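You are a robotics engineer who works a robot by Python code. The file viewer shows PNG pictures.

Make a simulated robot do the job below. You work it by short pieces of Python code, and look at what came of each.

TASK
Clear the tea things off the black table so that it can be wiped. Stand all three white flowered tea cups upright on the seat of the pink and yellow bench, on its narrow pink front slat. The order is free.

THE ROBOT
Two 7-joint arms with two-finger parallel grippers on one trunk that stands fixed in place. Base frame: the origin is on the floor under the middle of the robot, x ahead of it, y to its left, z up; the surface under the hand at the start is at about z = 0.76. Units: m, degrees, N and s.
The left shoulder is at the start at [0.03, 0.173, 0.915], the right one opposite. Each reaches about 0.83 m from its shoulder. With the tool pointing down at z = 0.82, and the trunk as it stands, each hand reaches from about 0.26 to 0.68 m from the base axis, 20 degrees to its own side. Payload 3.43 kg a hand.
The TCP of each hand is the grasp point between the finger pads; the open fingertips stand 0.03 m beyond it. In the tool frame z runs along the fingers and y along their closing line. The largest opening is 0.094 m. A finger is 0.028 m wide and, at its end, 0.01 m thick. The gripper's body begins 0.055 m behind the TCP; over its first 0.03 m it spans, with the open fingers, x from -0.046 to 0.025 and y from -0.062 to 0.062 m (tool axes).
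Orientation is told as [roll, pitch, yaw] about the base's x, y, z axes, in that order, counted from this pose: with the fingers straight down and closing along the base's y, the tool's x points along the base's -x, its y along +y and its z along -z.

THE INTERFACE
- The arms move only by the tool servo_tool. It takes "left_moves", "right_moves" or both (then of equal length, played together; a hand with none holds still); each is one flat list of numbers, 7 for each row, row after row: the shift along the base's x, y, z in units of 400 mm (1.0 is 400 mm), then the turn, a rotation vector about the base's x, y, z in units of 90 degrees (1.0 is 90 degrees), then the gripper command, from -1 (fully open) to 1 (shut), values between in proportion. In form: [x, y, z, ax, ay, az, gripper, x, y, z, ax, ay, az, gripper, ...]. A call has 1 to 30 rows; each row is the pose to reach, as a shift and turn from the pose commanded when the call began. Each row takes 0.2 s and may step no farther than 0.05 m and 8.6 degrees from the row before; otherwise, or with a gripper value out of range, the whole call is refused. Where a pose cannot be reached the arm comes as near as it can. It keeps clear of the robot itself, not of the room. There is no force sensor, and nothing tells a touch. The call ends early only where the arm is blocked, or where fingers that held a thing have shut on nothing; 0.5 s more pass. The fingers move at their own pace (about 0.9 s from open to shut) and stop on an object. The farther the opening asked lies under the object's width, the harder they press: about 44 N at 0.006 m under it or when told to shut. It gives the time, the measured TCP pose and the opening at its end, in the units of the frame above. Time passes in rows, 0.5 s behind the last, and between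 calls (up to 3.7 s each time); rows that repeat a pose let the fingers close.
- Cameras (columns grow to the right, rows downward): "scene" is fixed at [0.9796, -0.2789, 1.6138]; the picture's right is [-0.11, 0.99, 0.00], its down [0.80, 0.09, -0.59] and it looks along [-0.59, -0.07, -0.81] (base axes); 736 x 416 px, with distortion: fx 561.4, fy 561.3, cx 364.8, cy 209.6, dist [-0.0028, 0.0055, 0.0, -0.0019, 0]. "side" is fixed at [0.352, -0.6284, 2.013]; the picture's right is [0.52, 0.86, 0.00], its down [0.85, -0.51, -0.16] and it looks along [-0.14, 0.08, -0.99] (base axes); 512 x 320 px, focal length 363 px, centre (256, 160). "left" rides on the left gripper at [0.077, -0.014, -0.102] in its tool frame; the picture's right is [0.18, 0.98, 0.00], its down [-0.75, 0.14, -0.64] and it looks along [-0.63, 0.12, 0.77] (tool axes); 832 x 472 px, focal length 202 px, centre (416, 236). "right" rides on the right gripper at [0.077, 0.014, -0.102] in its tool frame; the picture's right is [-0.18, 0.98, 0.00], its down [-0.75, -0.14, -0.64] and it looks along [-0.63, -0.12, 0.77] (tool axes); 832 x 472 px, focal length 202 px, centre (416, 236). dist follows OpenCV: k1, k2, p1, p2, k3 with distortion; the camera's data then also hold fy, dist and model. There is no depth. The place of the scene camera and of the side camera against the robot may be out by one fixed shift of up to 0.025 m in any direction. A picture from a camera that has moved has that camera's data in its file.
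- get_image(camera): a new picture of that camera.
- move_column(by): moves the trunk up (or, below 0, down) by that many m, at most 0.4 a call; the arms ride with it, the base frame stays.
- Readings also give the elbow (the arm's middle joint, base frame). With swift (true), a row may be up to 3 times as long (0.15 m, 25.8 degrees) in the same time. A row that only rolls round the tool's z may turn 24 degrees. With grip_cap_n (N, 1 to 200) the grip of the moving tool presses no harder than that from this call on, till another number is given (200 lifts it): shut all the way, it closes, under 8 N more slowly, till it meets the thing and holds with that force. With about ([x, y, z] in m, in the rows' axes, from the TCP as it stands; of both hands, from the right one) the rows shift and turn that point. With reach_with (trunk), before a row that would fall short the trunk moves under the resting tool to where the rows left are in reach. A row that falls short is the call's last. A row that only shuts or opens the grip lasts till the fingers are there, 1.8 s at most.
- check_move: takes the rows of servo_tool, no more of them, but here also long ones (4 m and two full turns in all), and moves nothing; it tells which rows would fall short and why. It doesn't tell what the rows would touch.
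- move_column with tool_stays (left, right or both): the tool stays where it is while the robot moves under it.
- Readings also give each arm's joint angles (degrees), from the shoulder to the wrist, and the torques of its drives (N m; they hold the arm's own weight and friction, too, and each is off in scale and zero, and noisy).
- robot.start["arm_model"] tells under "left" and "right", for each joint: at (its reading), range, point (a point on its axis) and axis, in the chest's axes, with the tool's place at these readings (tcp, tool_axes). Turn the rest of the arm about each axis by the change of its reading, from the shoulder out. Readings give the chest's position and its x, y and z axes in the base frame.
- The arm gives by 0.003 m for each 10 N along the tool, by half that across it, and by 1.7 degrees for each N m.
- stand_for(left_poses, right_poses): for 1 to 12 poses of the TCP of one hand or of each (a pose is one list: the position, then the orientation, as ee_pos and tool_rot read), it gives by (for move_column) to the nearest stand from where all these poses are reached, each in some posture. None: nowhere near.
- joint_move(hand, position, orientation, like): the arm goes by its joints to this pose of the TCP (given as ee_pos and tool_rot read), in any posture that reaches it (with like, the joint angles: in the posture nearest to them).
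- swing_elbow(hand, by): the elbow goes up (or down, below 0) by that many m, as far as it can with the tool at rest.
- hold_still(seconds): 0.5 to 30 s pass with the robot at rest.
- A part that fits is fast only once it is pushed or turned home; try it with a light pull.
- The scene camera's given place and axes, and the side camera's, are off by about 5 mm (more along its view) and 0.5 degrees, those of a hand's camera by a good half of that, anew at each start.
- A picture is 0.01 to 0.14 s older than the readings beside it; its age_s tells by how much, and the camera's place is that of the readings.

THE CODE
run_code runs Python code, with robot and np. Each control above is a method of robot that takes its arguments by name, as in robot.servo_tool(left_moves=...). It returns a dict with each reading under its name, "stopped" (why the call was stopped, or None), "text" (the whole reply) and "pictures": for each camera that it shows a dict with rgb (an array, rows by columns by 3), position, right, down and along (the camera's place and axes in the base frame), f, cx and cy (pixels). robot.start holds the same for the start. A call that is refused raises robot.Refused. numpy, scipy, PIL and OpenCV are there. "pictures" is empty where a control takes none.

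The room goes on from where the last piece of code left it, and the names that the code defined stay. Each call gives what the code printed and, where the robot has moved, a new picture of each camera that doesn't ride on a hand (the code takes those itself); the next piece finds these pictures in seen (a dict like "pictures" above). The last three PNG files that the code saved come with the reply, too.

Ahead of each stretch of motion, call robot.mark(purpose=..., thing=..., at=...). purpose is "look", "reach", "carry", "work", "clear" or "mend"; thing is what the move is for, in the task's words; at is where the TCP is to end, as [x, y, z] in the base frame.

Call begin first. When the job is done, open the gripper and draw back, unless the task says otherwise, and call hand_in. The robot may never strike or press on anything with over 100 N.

Request:
begin()

```text
The code runs in /workdir/runs/start0.
t: 0.0
left_ee_pos: [0.4269, -0.0485, 1.1038]
left_tool_rot: [-0.1, 0.0, 0.0]
left_opening: 0.094
left_joint angles: [-42.8, 39.5, -4.6, 44.4, -13.3, 108.5, 36.0]
left_joint torques: [-3.34, -12.1, 1.28, -5.63, 0.02, -0.02, 0.0]
left_elbow: [0.2034, 0.1047, 1.1838]
right_ee_pos: [0.3496, -0.4369, 1.0495]
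right_tool_rot: [0.0, 0.0, 0.0]
right_opening: 0.0943
right_joint angles: [15.7, 4.4, -7.4, 74.9, -17.8, 92.5, -25.1]
right_joint torques: [-3.22, -8.65, 2.06, -4.95, -0.05, 0.08, 0.1]
right_elbow: [0.0847, -0.3028, 1.2065]
trunk travel left (down, up): [-0.032, 0.378]
chest position: [-0.0001, 0.0005, 0.9151]
chest axes: [[1.0, 0.0, 0.0], [0.0, 1.0, 0.0], [0.0, 0.0, 1.0]]
at 0 s; pictures: scene, side
```

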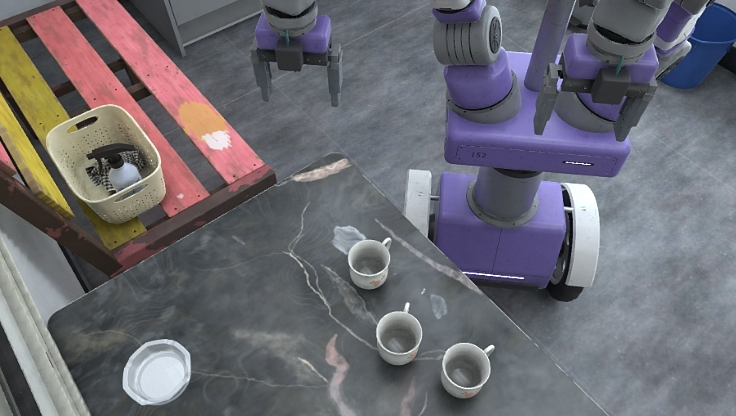

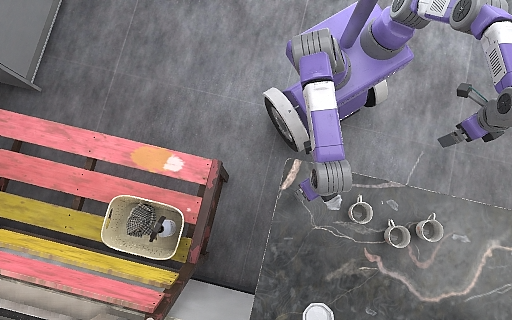

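```python
from PIL import Image
import cv2
print(robot.start.keys())
print(robot.start['arm_model'])
P={}
for c in ['scene','side','left','right']:
    r=robot.get_image(camera=c)
    p=r['pictures'][c]; P[c]=p
    print(c,{k:v for k,v in p.items() if k!='rgb'})
    Image.fromarray(p['rgb']).save(f'{c}0.png')
def up(p,box,s,name):
    im=Image.fromarray(p['rgb']).crop(box); im=im.resize((im.width*s,im.height*s),Image.BICUBIC); im.save(name)
up(P['scene'],(0,0,736,416),2,'a.png')
up(P['left'],(0,0,832,472),2,'b.png')
up(P['right'],(0,0,832,472),2,'c.png')
```

```text
dict_keys(['stopped', 'text', 't', 'left_ee_pos', 'left_tool_rot', 'left_opening', 'left_joint angles', 'left_joint torques', 'left_elbow', 'right_ee_pos', 'right_tool_rot', 'right_opening', 'right_joint angles', 'right_joint torques', 'right_elbow', 'trunk travel left (down, up)', 'chest position', 'chest axes', 'pictures', 'arm_model'])
{'left': {'at': [-42.75, 39.53, -4.58, 44.42, -13.26, 108.5, 36.04], 'range': [[-129.0, 129.0], [-84.0, 118.0], [-147.0, 147.0], [2.0, 147.0], [-164.0, 164.0], [-115.0, 115.0], [-172.0, 172.0]], 'point': [[0.03, 0.1192, -0.1485], [0.03, 0.1734, 0.0], [0.0752, 0.1598, 0.0844], [0.2026, 0.1047, 0.2658], [0.2716, 0.0646, 0.3288], [0.4268, -0.0483, 0.393], [0.4268, -0.0483, 0.323]], 'axis': [[0.0, 0.3429, 0.9394], [0.6788, 0.6898, -0.2518], [-0.4674, 0.1414, -0.8727], [0.6314, 0.7443, -0.2176], [-0.7669, 0.5579, -0.3173], [0.5883, 0.8087, 0.0], [0.0, 0.0, 1.0]], 'slides': [False, False, False, False, False, False, False], 'tcp': [0.4268, -0.0483, 0.188], 'tool_axes': [[-1.0, 0.0, 0.0], [0.0, 1.0, 0.0], [0.0, 0.0, -1.0]]}, 'right': {'at': [15.72, 4.41, -7.37, 74.93, -17.85, 92.46, -25.1], 'range': [[-129.0, 129.0], [-84.0, 118.0], [-147.0, 147.0], [2.0, 147.0], [-164.0, 164.0],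 [-115.0, 115.0], [-172.0, 172.0]], 'point': [[0.03, -0.1192, -0.1485], [0.03, -0.1734, 0.0], [0.0372, -0.2084, 0.0899], [0.0864, -0.3021, 0.2924], [0.1666, -0.3517, 0.3302], [0.3497, -0.4374, 0.3389], [0.3497, -0.4374, 0.2689]], 'axis': [[0.0, 0.3429, -0.9394], [0.2709, 0.9042, 0.3301], [0.0739, -0.3614, 0.9295], [0.3918, 0.8676, 0.3062], [0.9048, -0.4237, 0.0429], [0.4241, 0.9056, 0.0], [0.0, 0.0, -1.0]], 'slides': [False, False, False, False, False, False, False], 'tcp': [0.3497, -0.4374, 0.1339], 'tool_axes': [[-1.0, -0.0001, 0.0], [-0.0001, 1.0, 0.0], [0.0, 0.0, -1.0]]}}
scene {'position': array([ 0.9796, -0.2789,  1.6138]), 'right': array([-0.1121,  0.9937,  0.    ]), 'down': array([ 0.8007,  0.0904, -0.5922]), 'along': array([-0.5885, -0.0664, -0.8058]), 'f': 561.4, 'cx': 364.8, 'cy': 209.6, 'fy': 561.3, 'dist': array([-0.0028,  0.0055,  0.    , -0.0019,  0.    ]), 'model': 'radial', 'age_s': 0.089}
side {'position': array([ 0.352 , -0.6284,  2.013 ]), 'right': array([0.5165, 0.8563, 0.    ]), 'down': array([ 0.8455, -0.5101, -0.1578]), 'along': array([-0.1351,  0.0815, -0.9875]), 'f': 363.3, 'cx': 256.0, 'cy': 160.0, 'age_s': 0.106}
left {'position': array([ 0.3489, -0.062 ,  1.2046]), 'right': array([-0.1847,  0.9828,  0.0012]), 'down': array([0.754 , 0.141 , 0.6415]), 'along': array([ 0.6303,  0.1194, -0.7671]), 'f': 201.8, 'cx': 416.0, 'cy': 236.0, 'age_s': 0.103}
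right {'position': array([ 0.2729, -0.4237,  1.1523]), 'right': array([1.833e-01, 9.830e-01, 4.000e-04]), 'down': array([ 0.7534, -0.1407,  0.6423]), 'along': array([ 0.6314, -0.1175, -0.7665]), 'f': 201.8, 'cx': 416.0, 'cy': 236.0, 'age_s': 0.1}
at 0 s; pictures: a.png, b.png, c.png
```

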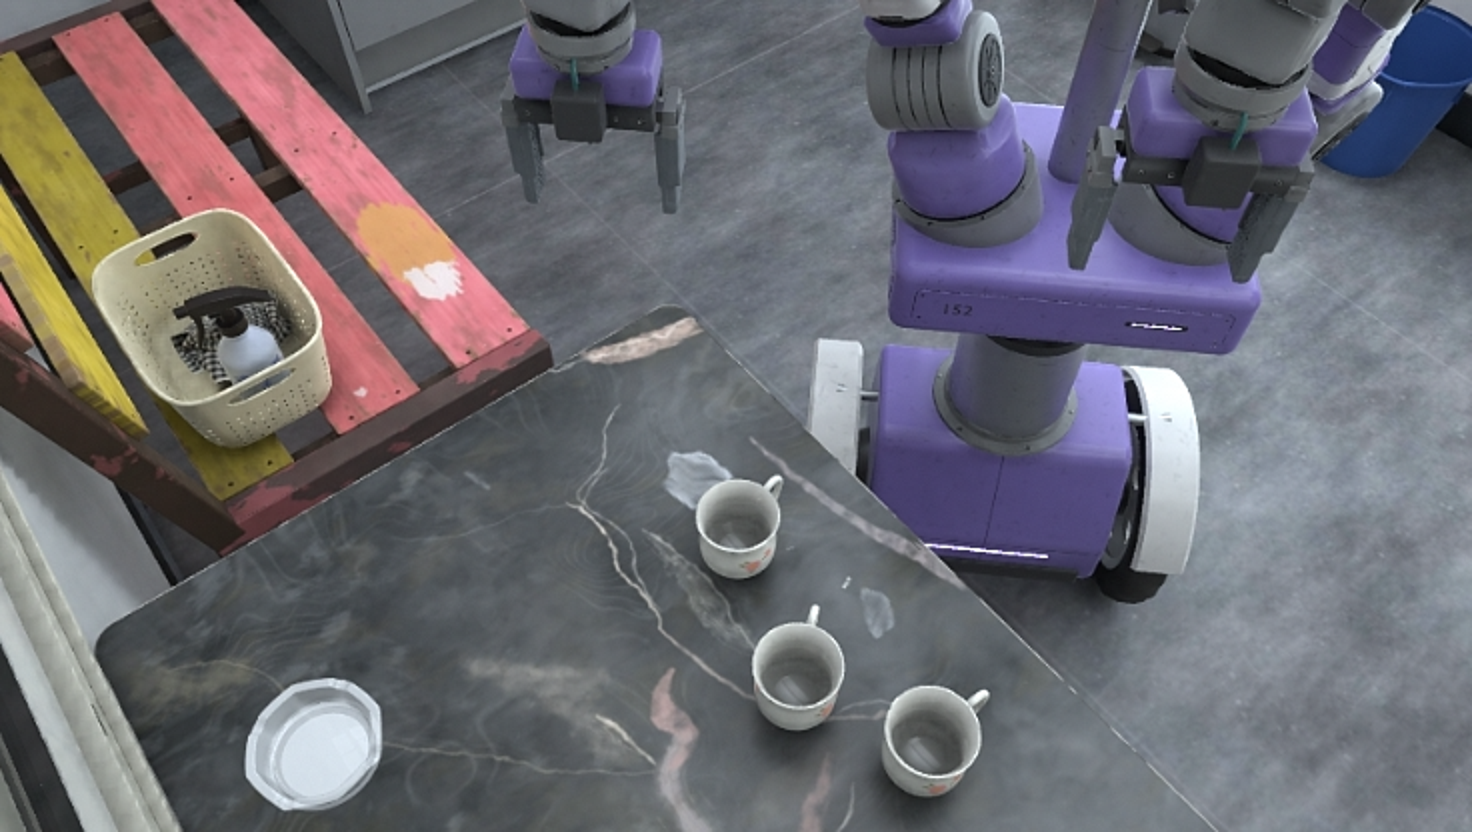

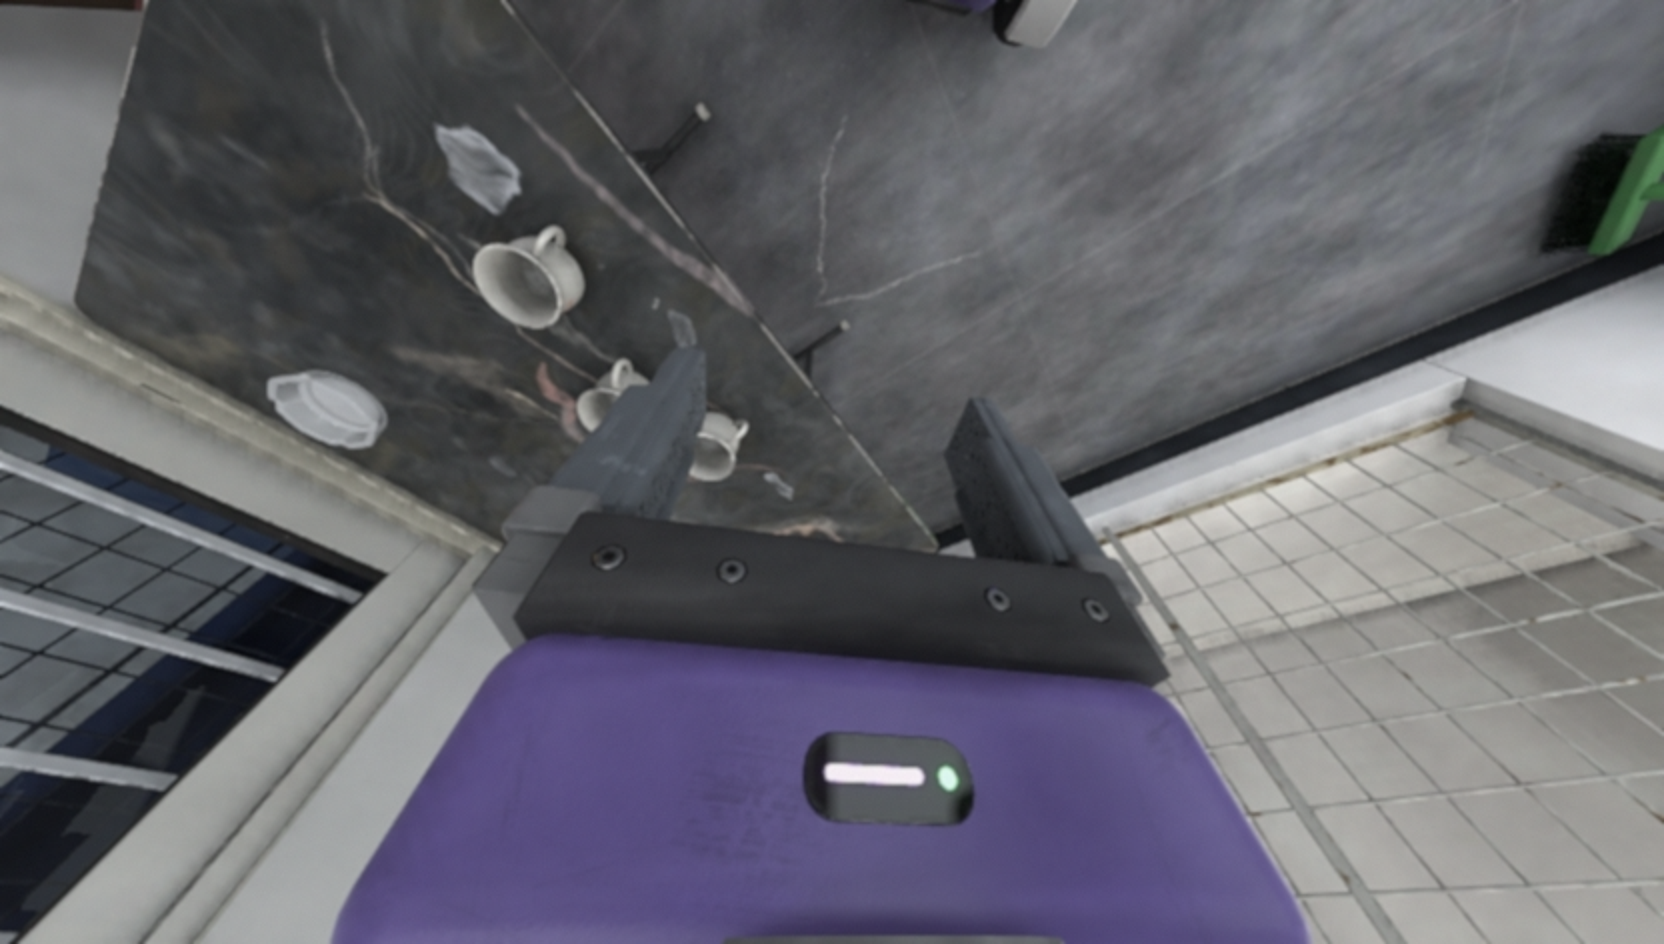

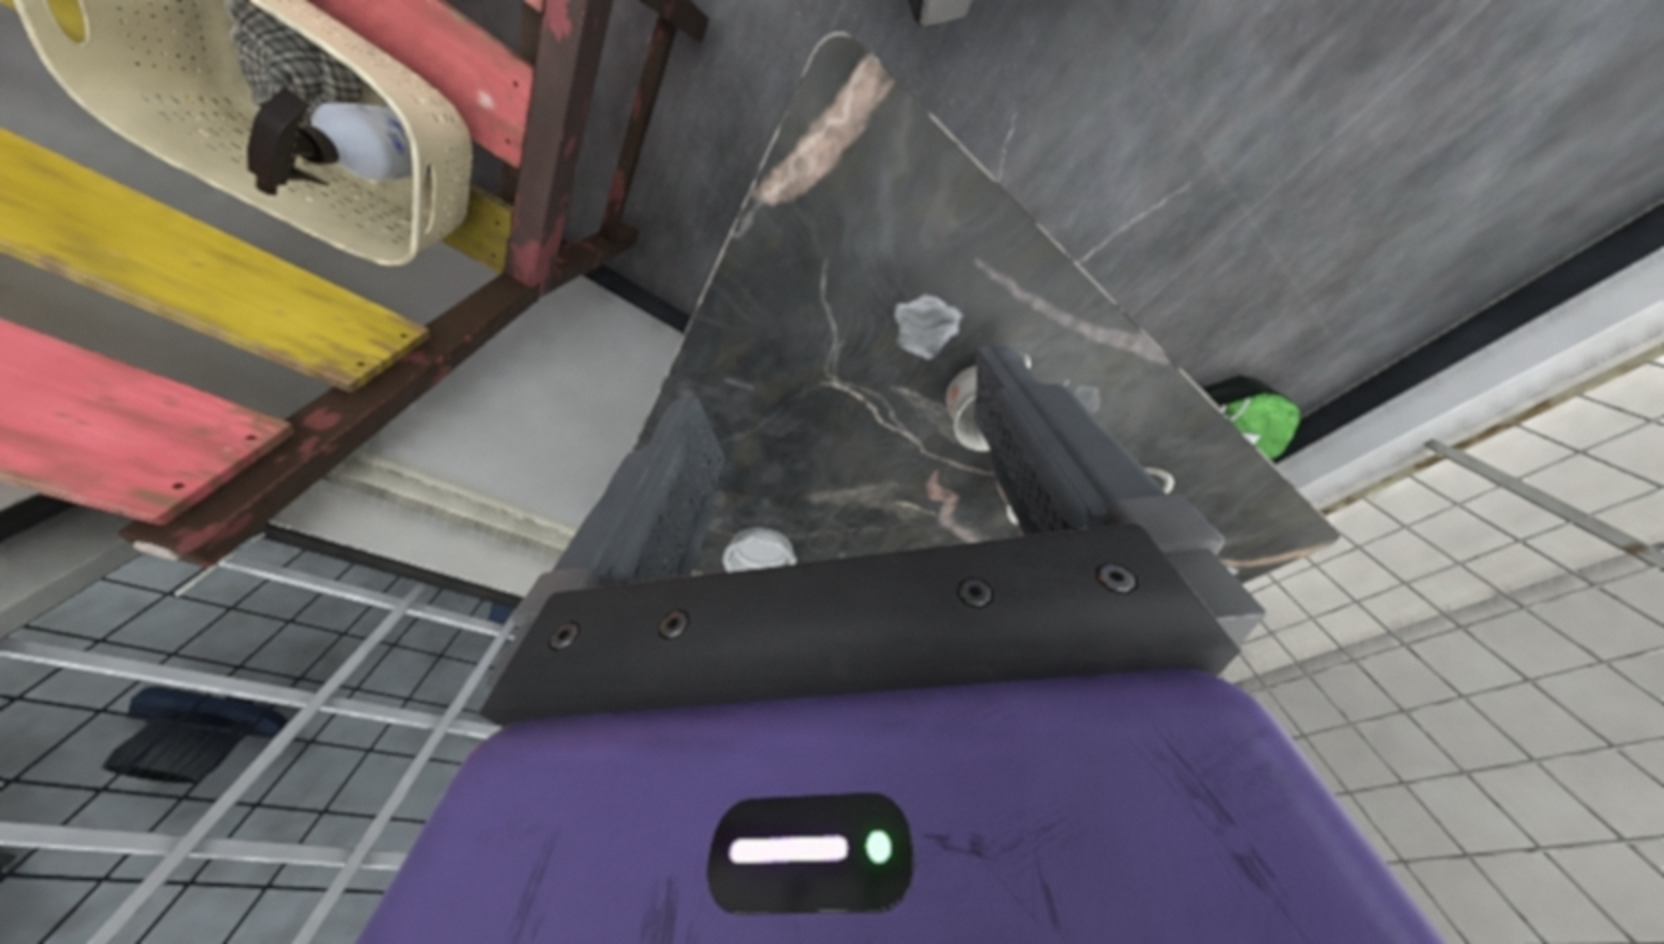

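```python
up(P['side'],(0,80,280,320),5,'a.png')
up(P['side'],(260,130,480,320),6,'b.png')
up(P['scene'],(320,210,520,416),6,'c.png')
```

```text
at 0 s; pictures: a.png, b.png, c.png
```

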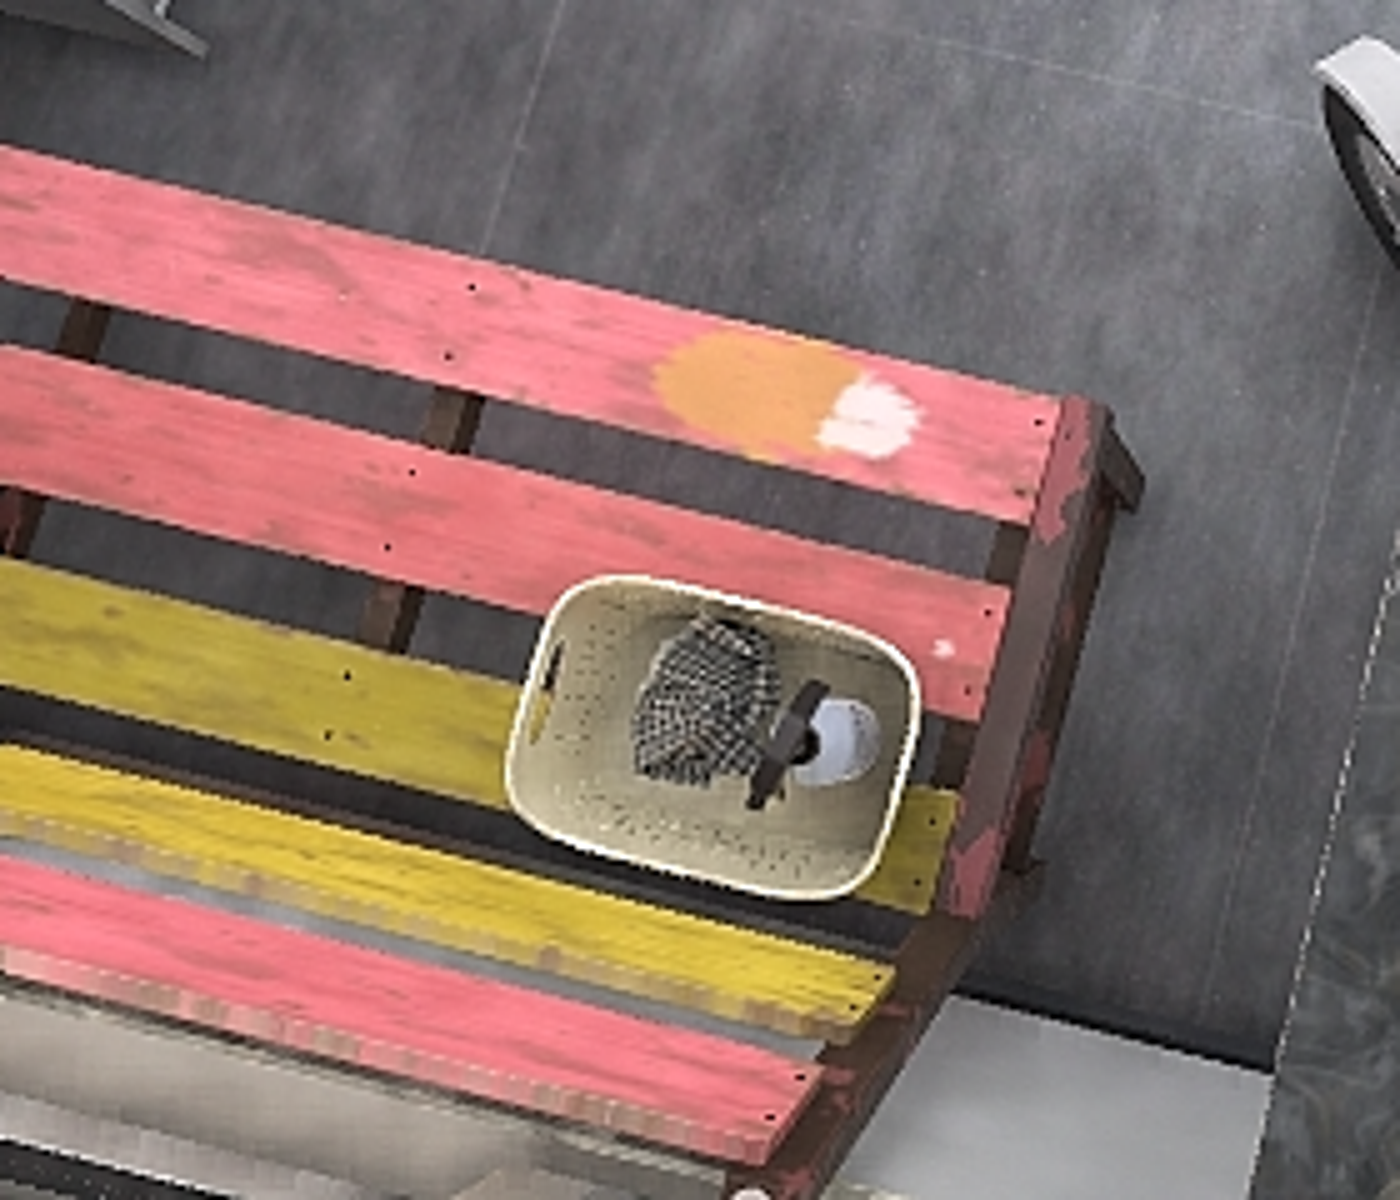

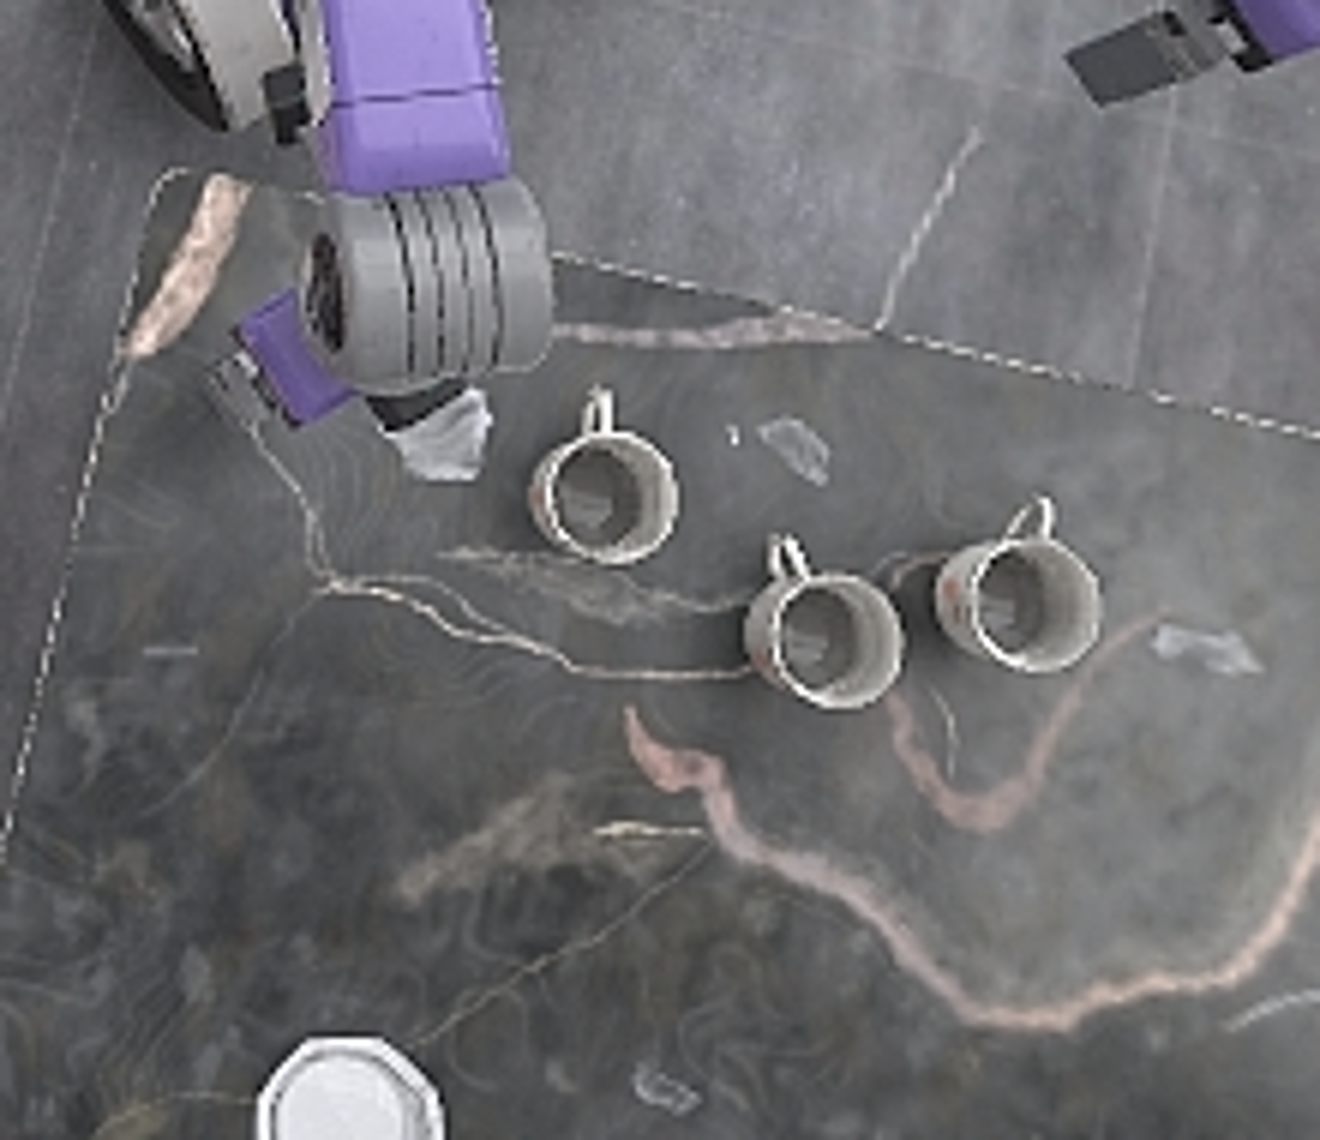

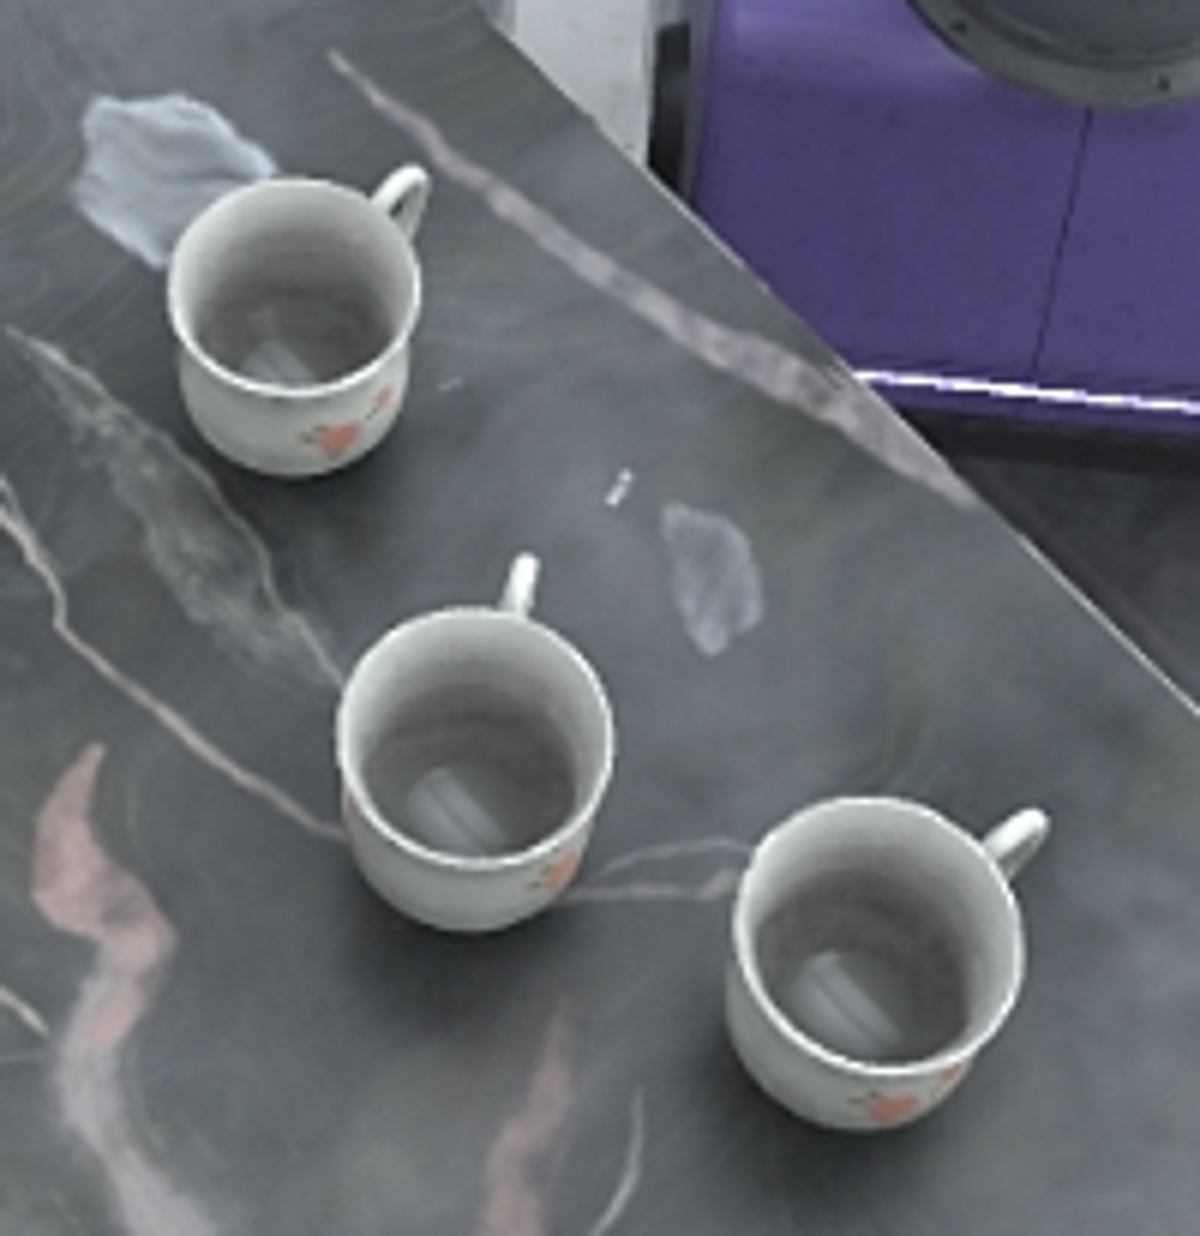

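```python
def ray(p,u,v):
    x=(u-p['cx'])/p['f']; y=(v-p['cy'])/p.get('fy',p['f'])
    if 'dist' in p:
        K=np.array([[p['f'],0,p['cx']],[0,p['fy'],p['cy']],[0,0,1]])
        x,y=cv2.undistortPoints(np.array([[[u,v]]],float),K,np.array(p['dist']))[0,0]
    d=x*p['right']+y*p['down']+p['along']
    return np.array(p['position']),d/np.linalg.norm(d)
def proj(p,X):
    X=np.atleast_2d(X)-p['position']
    c=np.stack([X@p['right'],X@p['down'],X@p['along']],1)
    if 'dist' in p:
        K=np.array([[p['f'],0,p['cx']],[0,p['fy'],p['cy']],[0,0,1]])
        return cv2.projectPoints(c,np.zeros(3),np.zeros(3),K,np.array(p['dist']))[0][:,0]
    return np.stack([p['cx']+p['f']*c[:,0]/c[:,2],p['cy']+p['f']*c[:,1]/c[:,2]],1)
def onz(p,u,v,z):
    o,d=ray(p,u,v); return o+d*(z-o[2])/d[2]
def tri(obs):
    A=np.zeros((3,3));b=np.zeros(3);R=[]
    for p,u,v in obs:
        o,d=ray(p,u,v);M=np.eye(3)-np.outer(d,d);A+=M;b+=M@o;R.append((o,M))
    X=np.linalg.solve(A,b)
    return X,[round(float(np.linalg.norm(M@(X-o))),4) for o,M in R]
np.set_printoptions(precision=4,suppress=True)
S,D,L,Rr=P['scene'],P['side'],P['left'],P['right']
pts={
'cup1':{'scene':(320+294/6,210+286/6),'side':(260+609/6,130+497/6),'left':(517/2,285/2)},
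'cup2':{'scene':(320+475/6,210+737/6),'side':(260+834/6,130+641/6)},
'cup3':{'scene':(320+878/6,210+935/6),'side':(260+1034/6,130+605/6)},
'speck':{'scene':(320+620/6,210+488/6),'side':(260+734/6,130+436/6),'left':(656/2,303/2)},
'fork':{'scene':(580/2,505/2),'side':(260+330/6,130+583/6),'left':(377/2,196/2),'right':(833/2,381/2)},
'redtip':{'scene':(320+97/6,210+745/6),'side':(260+630/6,130+708/6),'left':(543/2,364/2),'right':(937/2,472/2)},
'wspot':{'scene':(361/2,392/2),'side':(943/5,80+648/5),'right':(486/2,100/2)},
'slat_fr':{'scene':(531/2,327/2),'side':(1060/5,80+402/5)},
'slat_bk':{'scene':(456/2,369/2),'side':(1030/5,80+526/5)},
'white':{'scene':(433/2,280/2),'side':(870/5,80+418/5)},
}
for k,o in pts.items():
    print(k,tri([(P[c],*uv) for c,uv in o.items()]), tri([(P[c],*o[c]) for c in ['scene','side']]))
    if 'left' in o and 'right' in o: print('   hands',tri([(P[c],*o[c]) for c in ['left','right']]))
up(S,(0,0,300,240),5,'a.png')
up(L,(130,0,430,260),5,'b.png')
up(Rr,(340,0,640,260),5,'c.png')
```

```text
cup1 (array([ 0.5059, -0.3244,  0.8225]), [0.0066, 0.0088, 0.0064]) (array([ 0.5108, -0.3281,  0.8401]), [0.0033, 0.0033])
cup2 (array([ 0.6346, -0.2694,  0.8415]), [0.0026, 0.0026]) (array([ 0.6346, -0.2694,  0.8415]), [0.0026, 0.0026])
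cup3 (array([ 0.6739, -0.17  ,  0.8428]), [0.0014, 0.0014]) (array([ 0.6739, -0.17  ,  0.8428]), [0.0014, 0.0014])
speck (array([ 0.523 , -0.2275,  0.7584]), [0.0069, 0.0087, 0.0072]) (array([ 0.5278, -0.2339,  0.778 ]), [0.0025, 0.0025])
fork (array([ 0.4725, -0.4669,  0.7599]), [0.0071, 0.0108, 0.0055, 0.0073]) (array([ 0.4779, -0.4711,  0.7772]), [0.0042, 0.0042])
   hands (array([ 0.4681, -0.4588,  0.7642]), [0.0014, 0.0014])
redtip (array([ 0.6177, -0.361 ,  0.7628]), [0.0078, 0.0098, 0.0062, 0.0075]) (array([ 0.6208, -0.3676,  0.7805]), [0.0029, 0.0029])
   hands (array([ 0.6129, -0.3537,  0.7659]), [0.0019, 0.0019])
wspot (array([ 0.167 , -0.8446,  0.4773]), [0.0062, 0.0119, 0.0082]) (array([ 0.1745, -0.8434,  0.4936]), [0.0072, 0.0072])
slat_fr (array([ 0.0455, -0.6555,  0.4938]), [0.0088, 0.0088]) (array([ 0.0455, -0.6555,  0.4938]), [0.0088, 0.0088])
slat_bk (array([ 0.1249, -0.7324,  0.4945]), [0.0057, 0.0057]) (array([ 0.1249, -0.7324,  0.4945]), [0.0057, 0.0057])
white (array([-0.0242, -0.8031,  0.4938]), [0.0054, 0.0054]) (array([-0.0242, -0.8031,  0.4938]), [0.0054, 0.0054])
at 0 s; pictures: a.png, b.png, c.png
```

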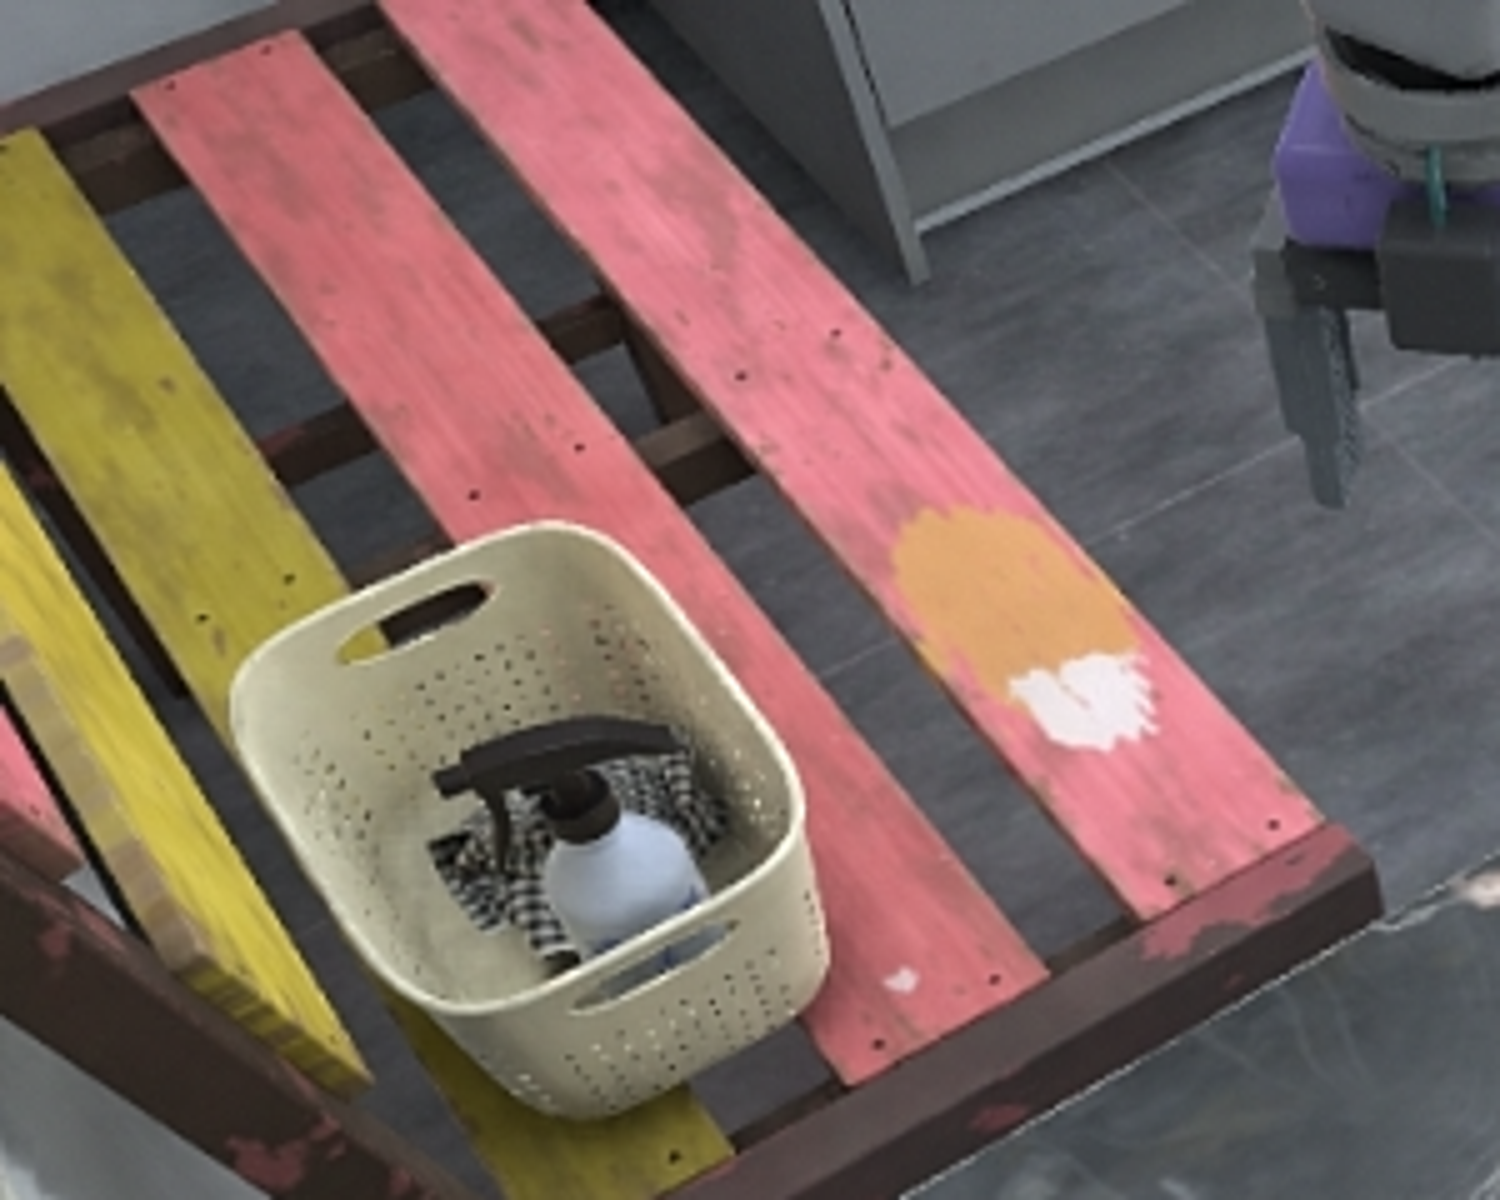

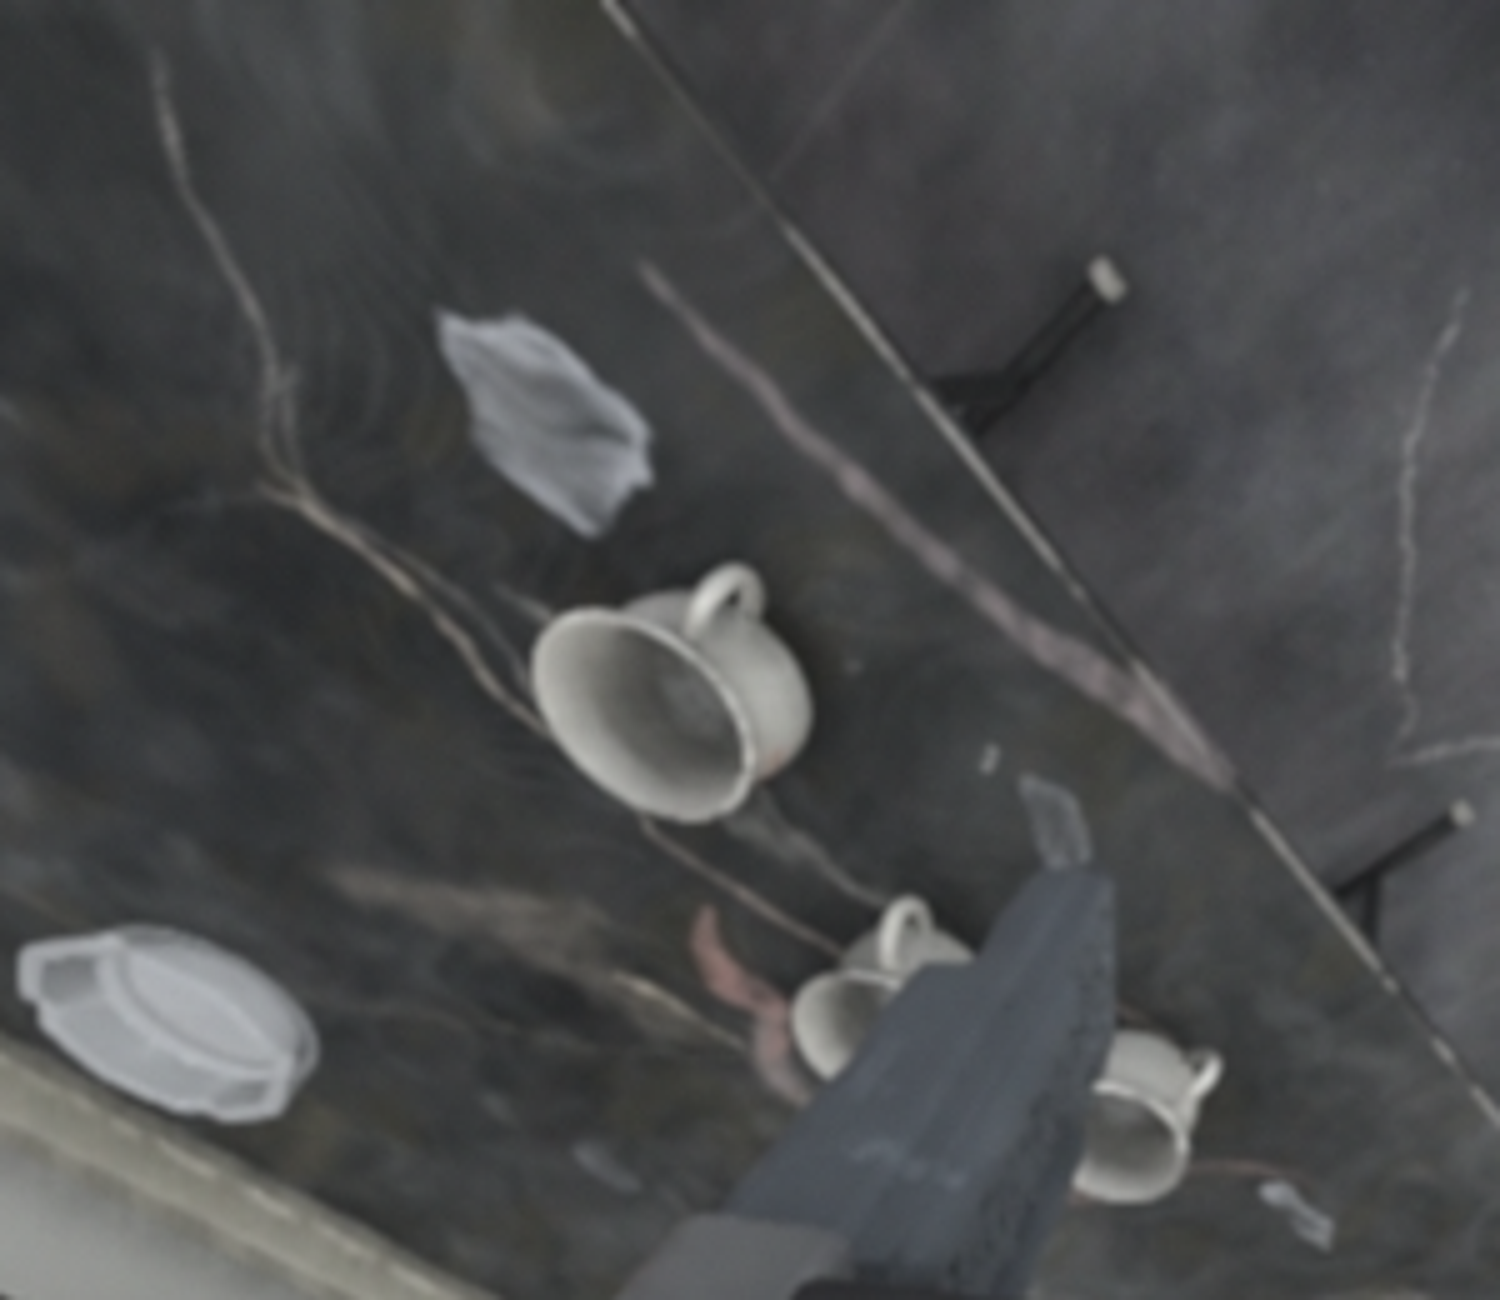

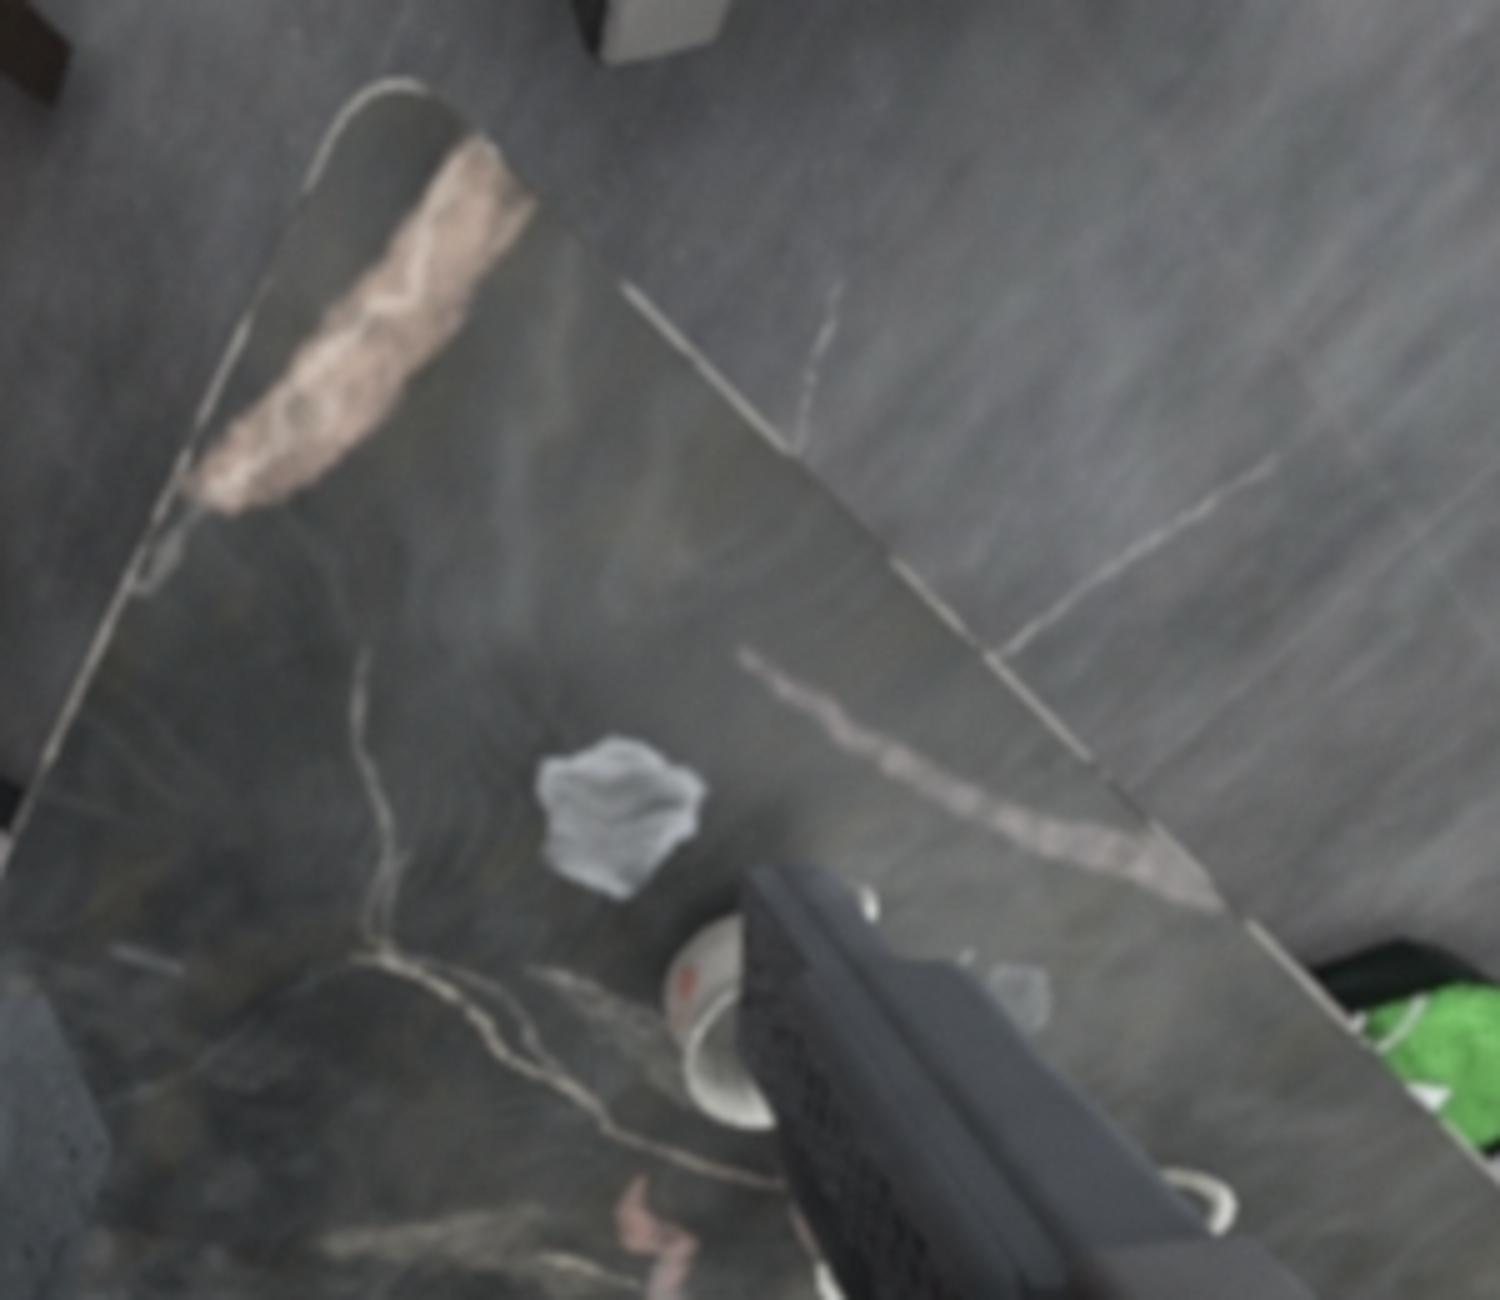

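```python
from scipy.optimize import least_squares
from scipy.spatial.transform import Rotation as Rot
sc6=lambda u,v:(320+u/6,210+v/6); sd6=lambda u,v:(260+u/6,130+v/6)
l5=lambda u,v:(130+u/5,v/5); r5=lambda u,v:(340+u/5,v/5)
sc5=lambda u,v:(u/5,v/5); sd5=lambda u,v:(u/5,80+v/5); h=lambda u,v:(u/2,v/2)
pts={
'T_speck':{'scene':sc6(620,488),'side':sd6(734,436),'left':l5(989,758)},
'T_fork':{'scene':h(580,505),'side':sd6(330,583),'left':l5(303,497),'right':r5(381,955)},
'T_redtip':{'scene':sc6(97,745),'side':sd6(630,708),'left':l5(706,906),'right':r5(641,1178)},
'T_veintip':{'scene':sc6(332,54),'left':l5(643,265),'right':r5(741,651)},
'T_blobtip':{'scene':sc6(160,268),'side':sd6(474,480),'left':l5(593,537),'right':r5(624,899)},
'T_blob2':{'scene':sc6(668,505),'side':sd6(759,430),'left':l5(1022,776)},
'T_blob2b':{'scene':sc6(712,657),'side':sd6(824,486)},
'T_veinend':{'scene':sc6(978,505),'side':sd6(878,335),'left':l5(1233,790),'right':r5(1222,908)},
'T_tan':{'scene':h(702,330),'side':sd6(251,187),'right':r5(537,202)},
'cup1':{'scene':sc6(294,286),'side':sd6(609,497),'left':l5(646,716)},
'cup2':{'scene':sc6(475,737),'side':sd6(834,641)},
'cup3':{'scene':sc6(878,935),'side':sd6(1034,605)},
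'B_wspot':{'scene':sc5(902,979),'side':sd5(943,648),'right':h(486,100)},
'B_n1':{'scene':sc5(1273,824),'side':sd5(1039,422)},
'B_n2':{'scene':sc5(1171,881),'side':sd5(1019,492)},
'B_n3':{'scene':sc5(994,979),'side':sd5(988,612),'right':h(517,83)},
'B_n4':{'scene':sc5(878,1044),'side':sd5(968,691),'right':h(504,136)},
'B_n5':{'scene':sc5(836,333),'side':sd5(472,287)},
'B_n6':{'scene':sc5(741,376),'side':sd5(449,356)},
'B_n7':{'scene':sc5(579,447),'side':sd5(412,472)},
'B_n8':{'scene':sc5(474,495),'side':sd5(388,547)},
'B_n9':{'scene':sc5(289,578),'side':sd5(347,676)},
'B_n10':{'scene':sc5(202,618),'side':sd5(328,736)},
'B_n11':{'scene':sc5(674,1157),'side':sd5(932,821)},
}
def adj(p,t,w):
    q=dict(p); R=Rot.from_rotvec(w).as_matrix()
    q['position']=p['position']+t
    for k in ['right','down','along']: q[k]=R@p[k]
    return q
cams=['scene','side','left','right']
known=[('scene',h(532,201),np.array([0.3496+.007,-0.4369-.052,1.0195])),('scene',h(670,211),np.array([0.3496+.007,-0.4369+.052,1.0195])),
('scene',h(1078,266),np.array([0.4269+.007,-0.0485-.052,1.0738])),('scene',h(1240,279),np.array([0.4269+.007,-0.0485+.052,1.0738]))]
names=list(pts)
X0=np.array([tri([(P[c],*uv) for c,uv in pts[k].items()])[0] for k in names])
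def unpack(x):
    C={c:adj(P[c],x[3+6*i:6+6*i]+(x[:3] if i<2 else 0),x[6+6*i:9+6*i]) for i,c in enumerate(cams)}
    return C,x[27],x[28:].reshape(-1,3)
def res(x):
    C,zt,X=unpack(x); r=list(x[:3]/0.013)
    for i in range(4):
        r+=list(x[3+6*i:6+6*i]/(0.004 if i<2 else 0.002))+list(x[6+6*i:9+6*i]/np.radians(0.4 if i<2 else 0.22))
    for k,Xk in zip(names,X):
        for c,uv in pts[k].items(): r+=list((proj(C[c],Xk)[0]-uv)/0.5)
        if k[0]=='T': r.append((Xk[2]-zt)/0.0003)
    for c,uv,Xk in known: r+=list((proj(C[c],Xk)[0]-uv)/np.array([1,3]))
    return np.array(r)
sol=least_squares(res,np.r_[np.zeros(27),0.76,X0.ravel()],x_scale=0.01)
C,zt,X=unpack(sol.x)
print(sol.cost,sol.x[:3],sol.x[3:27].reshape(4,6),zt)
for k,Xk in zip(names,X): print(k,Xk,[ (proj(C[c],Xk)[0]-uv).round(1) for c,uv in pts[k].items()])
for c,uv,Xk in known: print(proj(C[c],Xk)[0]-uv)
XX=dict(zip(names,X))
```

```text
19.40266009673685 [-0.0076  0.0119 -0.0093] [[ 0.0004  0.0001  0.0025 -0.001   0.0001  0.0035]
 [-0.0011  0.001  -0.0034  0.0026  0.0043 -0.0052]
 [-0.0003 -0.0012  0.0012 -0.0046  0.0002 -0.0012]
 [ 0.0005 -0.0011 -0.0022  0.0016  0.0014  0.0003]] 0.7672490642702925
T_speck [ 0.5165 -0.2219  0.7672] [array([-0. , -0.2]), array([0. , 0.1]), array([0. , 0.2])]
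T_fork [ 0.4675 -0.459   0.7672] [array([-0.1,  0.1]), array([0.4, 0.2]), array([-0.3, -0.1]), array([ 0.4, -0.2])]
T_redtip [ 0.6093 -0.3561  0.7673] [array([-0.1, -0.2]), array([-0.1,  0.1]), array([0.4, 0.3]), array([-0.2, -0.3])]
T_veintip [ 0.3778 -0.3174  0.7673] [array([ 0. , -0.2]), array([0.1, 0. ]), array([-0.1,  0.1])]
T_blobtip [ 0.4612 -0.3593  0.7673] [array([-0. ,  0.4]), array([0.3, 0. ]), array([-0.2, -0.2]), array([ 0.1, -0.2])]
T_blob2 [ 0.5209 -0.2083  0.7673] [array([-0.1,  0.1]), array([-0.1,  0.1]), array([ 0.2, -0.1])]
T_blob2b [ 0.5654 -0.1943  0.7672] [array([-0.,  0.]), array([ 0. , -0.1])]
T_veinend [ 0.5107 -0.1214  0.7672] [array([ 0.5, -0. ]), array([-0.6, -0. ]), array([-0.5, -0. ]), array([0.2, 0.3])]
T_tan [ 0.2536 -0.3773  0.7673] [array([ 0.7, -0. ]), array([-0.3, -0.4]), array([-0.4,  0.2])]
cup1 [ 0.4997 -0.3162  0.8299] [array([-0.3, -0.1]), array([ 0.2, -0. ]), array([0.2, 0. ])]
cup2 [ 0.6234 -0.257   0.8286] [array([-0.1,  0. ]), array([ 0.1, -0.1])]
cup3 [ 0.6631 -0.1575  0.8298] [array([ 0.1, -0. ]), array([-0.1,  0.1])]
B_wspot [ 0.1645 -0.8301  0.4853] [array([-0. ,  0.2]), array([0.6, 0.3]), array([-0.3, -0.2])]
B_n1 [ 0.0398 -0.6689  0.4837] [array([ 0., -0.]), array([-0.,  0.])]
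B_n2 [ 0.0821 -0.7134  0.4812] [array([ 0., -0.]), array([-0. ,  0.1])]
B_n3 [ 0.1579 -0.7844  0.4837] [array([0.2, 0.2]), array([0.4, 0.4]), array([-0.3, -0.2])]
B_n4 [ 0.1988 -0.8341  0.4788] [array([-0.3, -0.5]), array([-0.9, -0.6]), array([0.8, 0.3])]
B_n5 [-0.3124 -1.0224  0.4877] [array([-0.1,  0. ]), array([ 0.1, -0.1])]
B_n6 [-0.2697 -1.0674  0.4859] [array([-0.,  0.]), array([ 0., -0.])]
B_n7 [-0.1968 -1.1391  0.487 ] [array([ 0.1, -0. ]), array([-0. ,  0.1])]
B_n8 [-0.1516 -1.185   0.4858] [array([ 0., -0.]), array([-0.,  0.])]
B_n9 [-0.0743 -1.2618  0.4855] [array([-0.1,  0. ]), array([ 0. , -0.1])]
B_n10 [-0.0393 -1.2971  0.4845] [array([-0.1,  0. ]), array([ 0.1, -0.2])]
B_n11 [ 0.2784 -0.909   0.4799] [array([-0.,  0.]), array([ 0. , -0.1])]
[ 0.5393 -0.0023]
[-0.4898  0.5172]
[-0.3624  0.5877]
[-0.3431  0.7994]
at 0 s; pictures: none, as the robot has not moved
```

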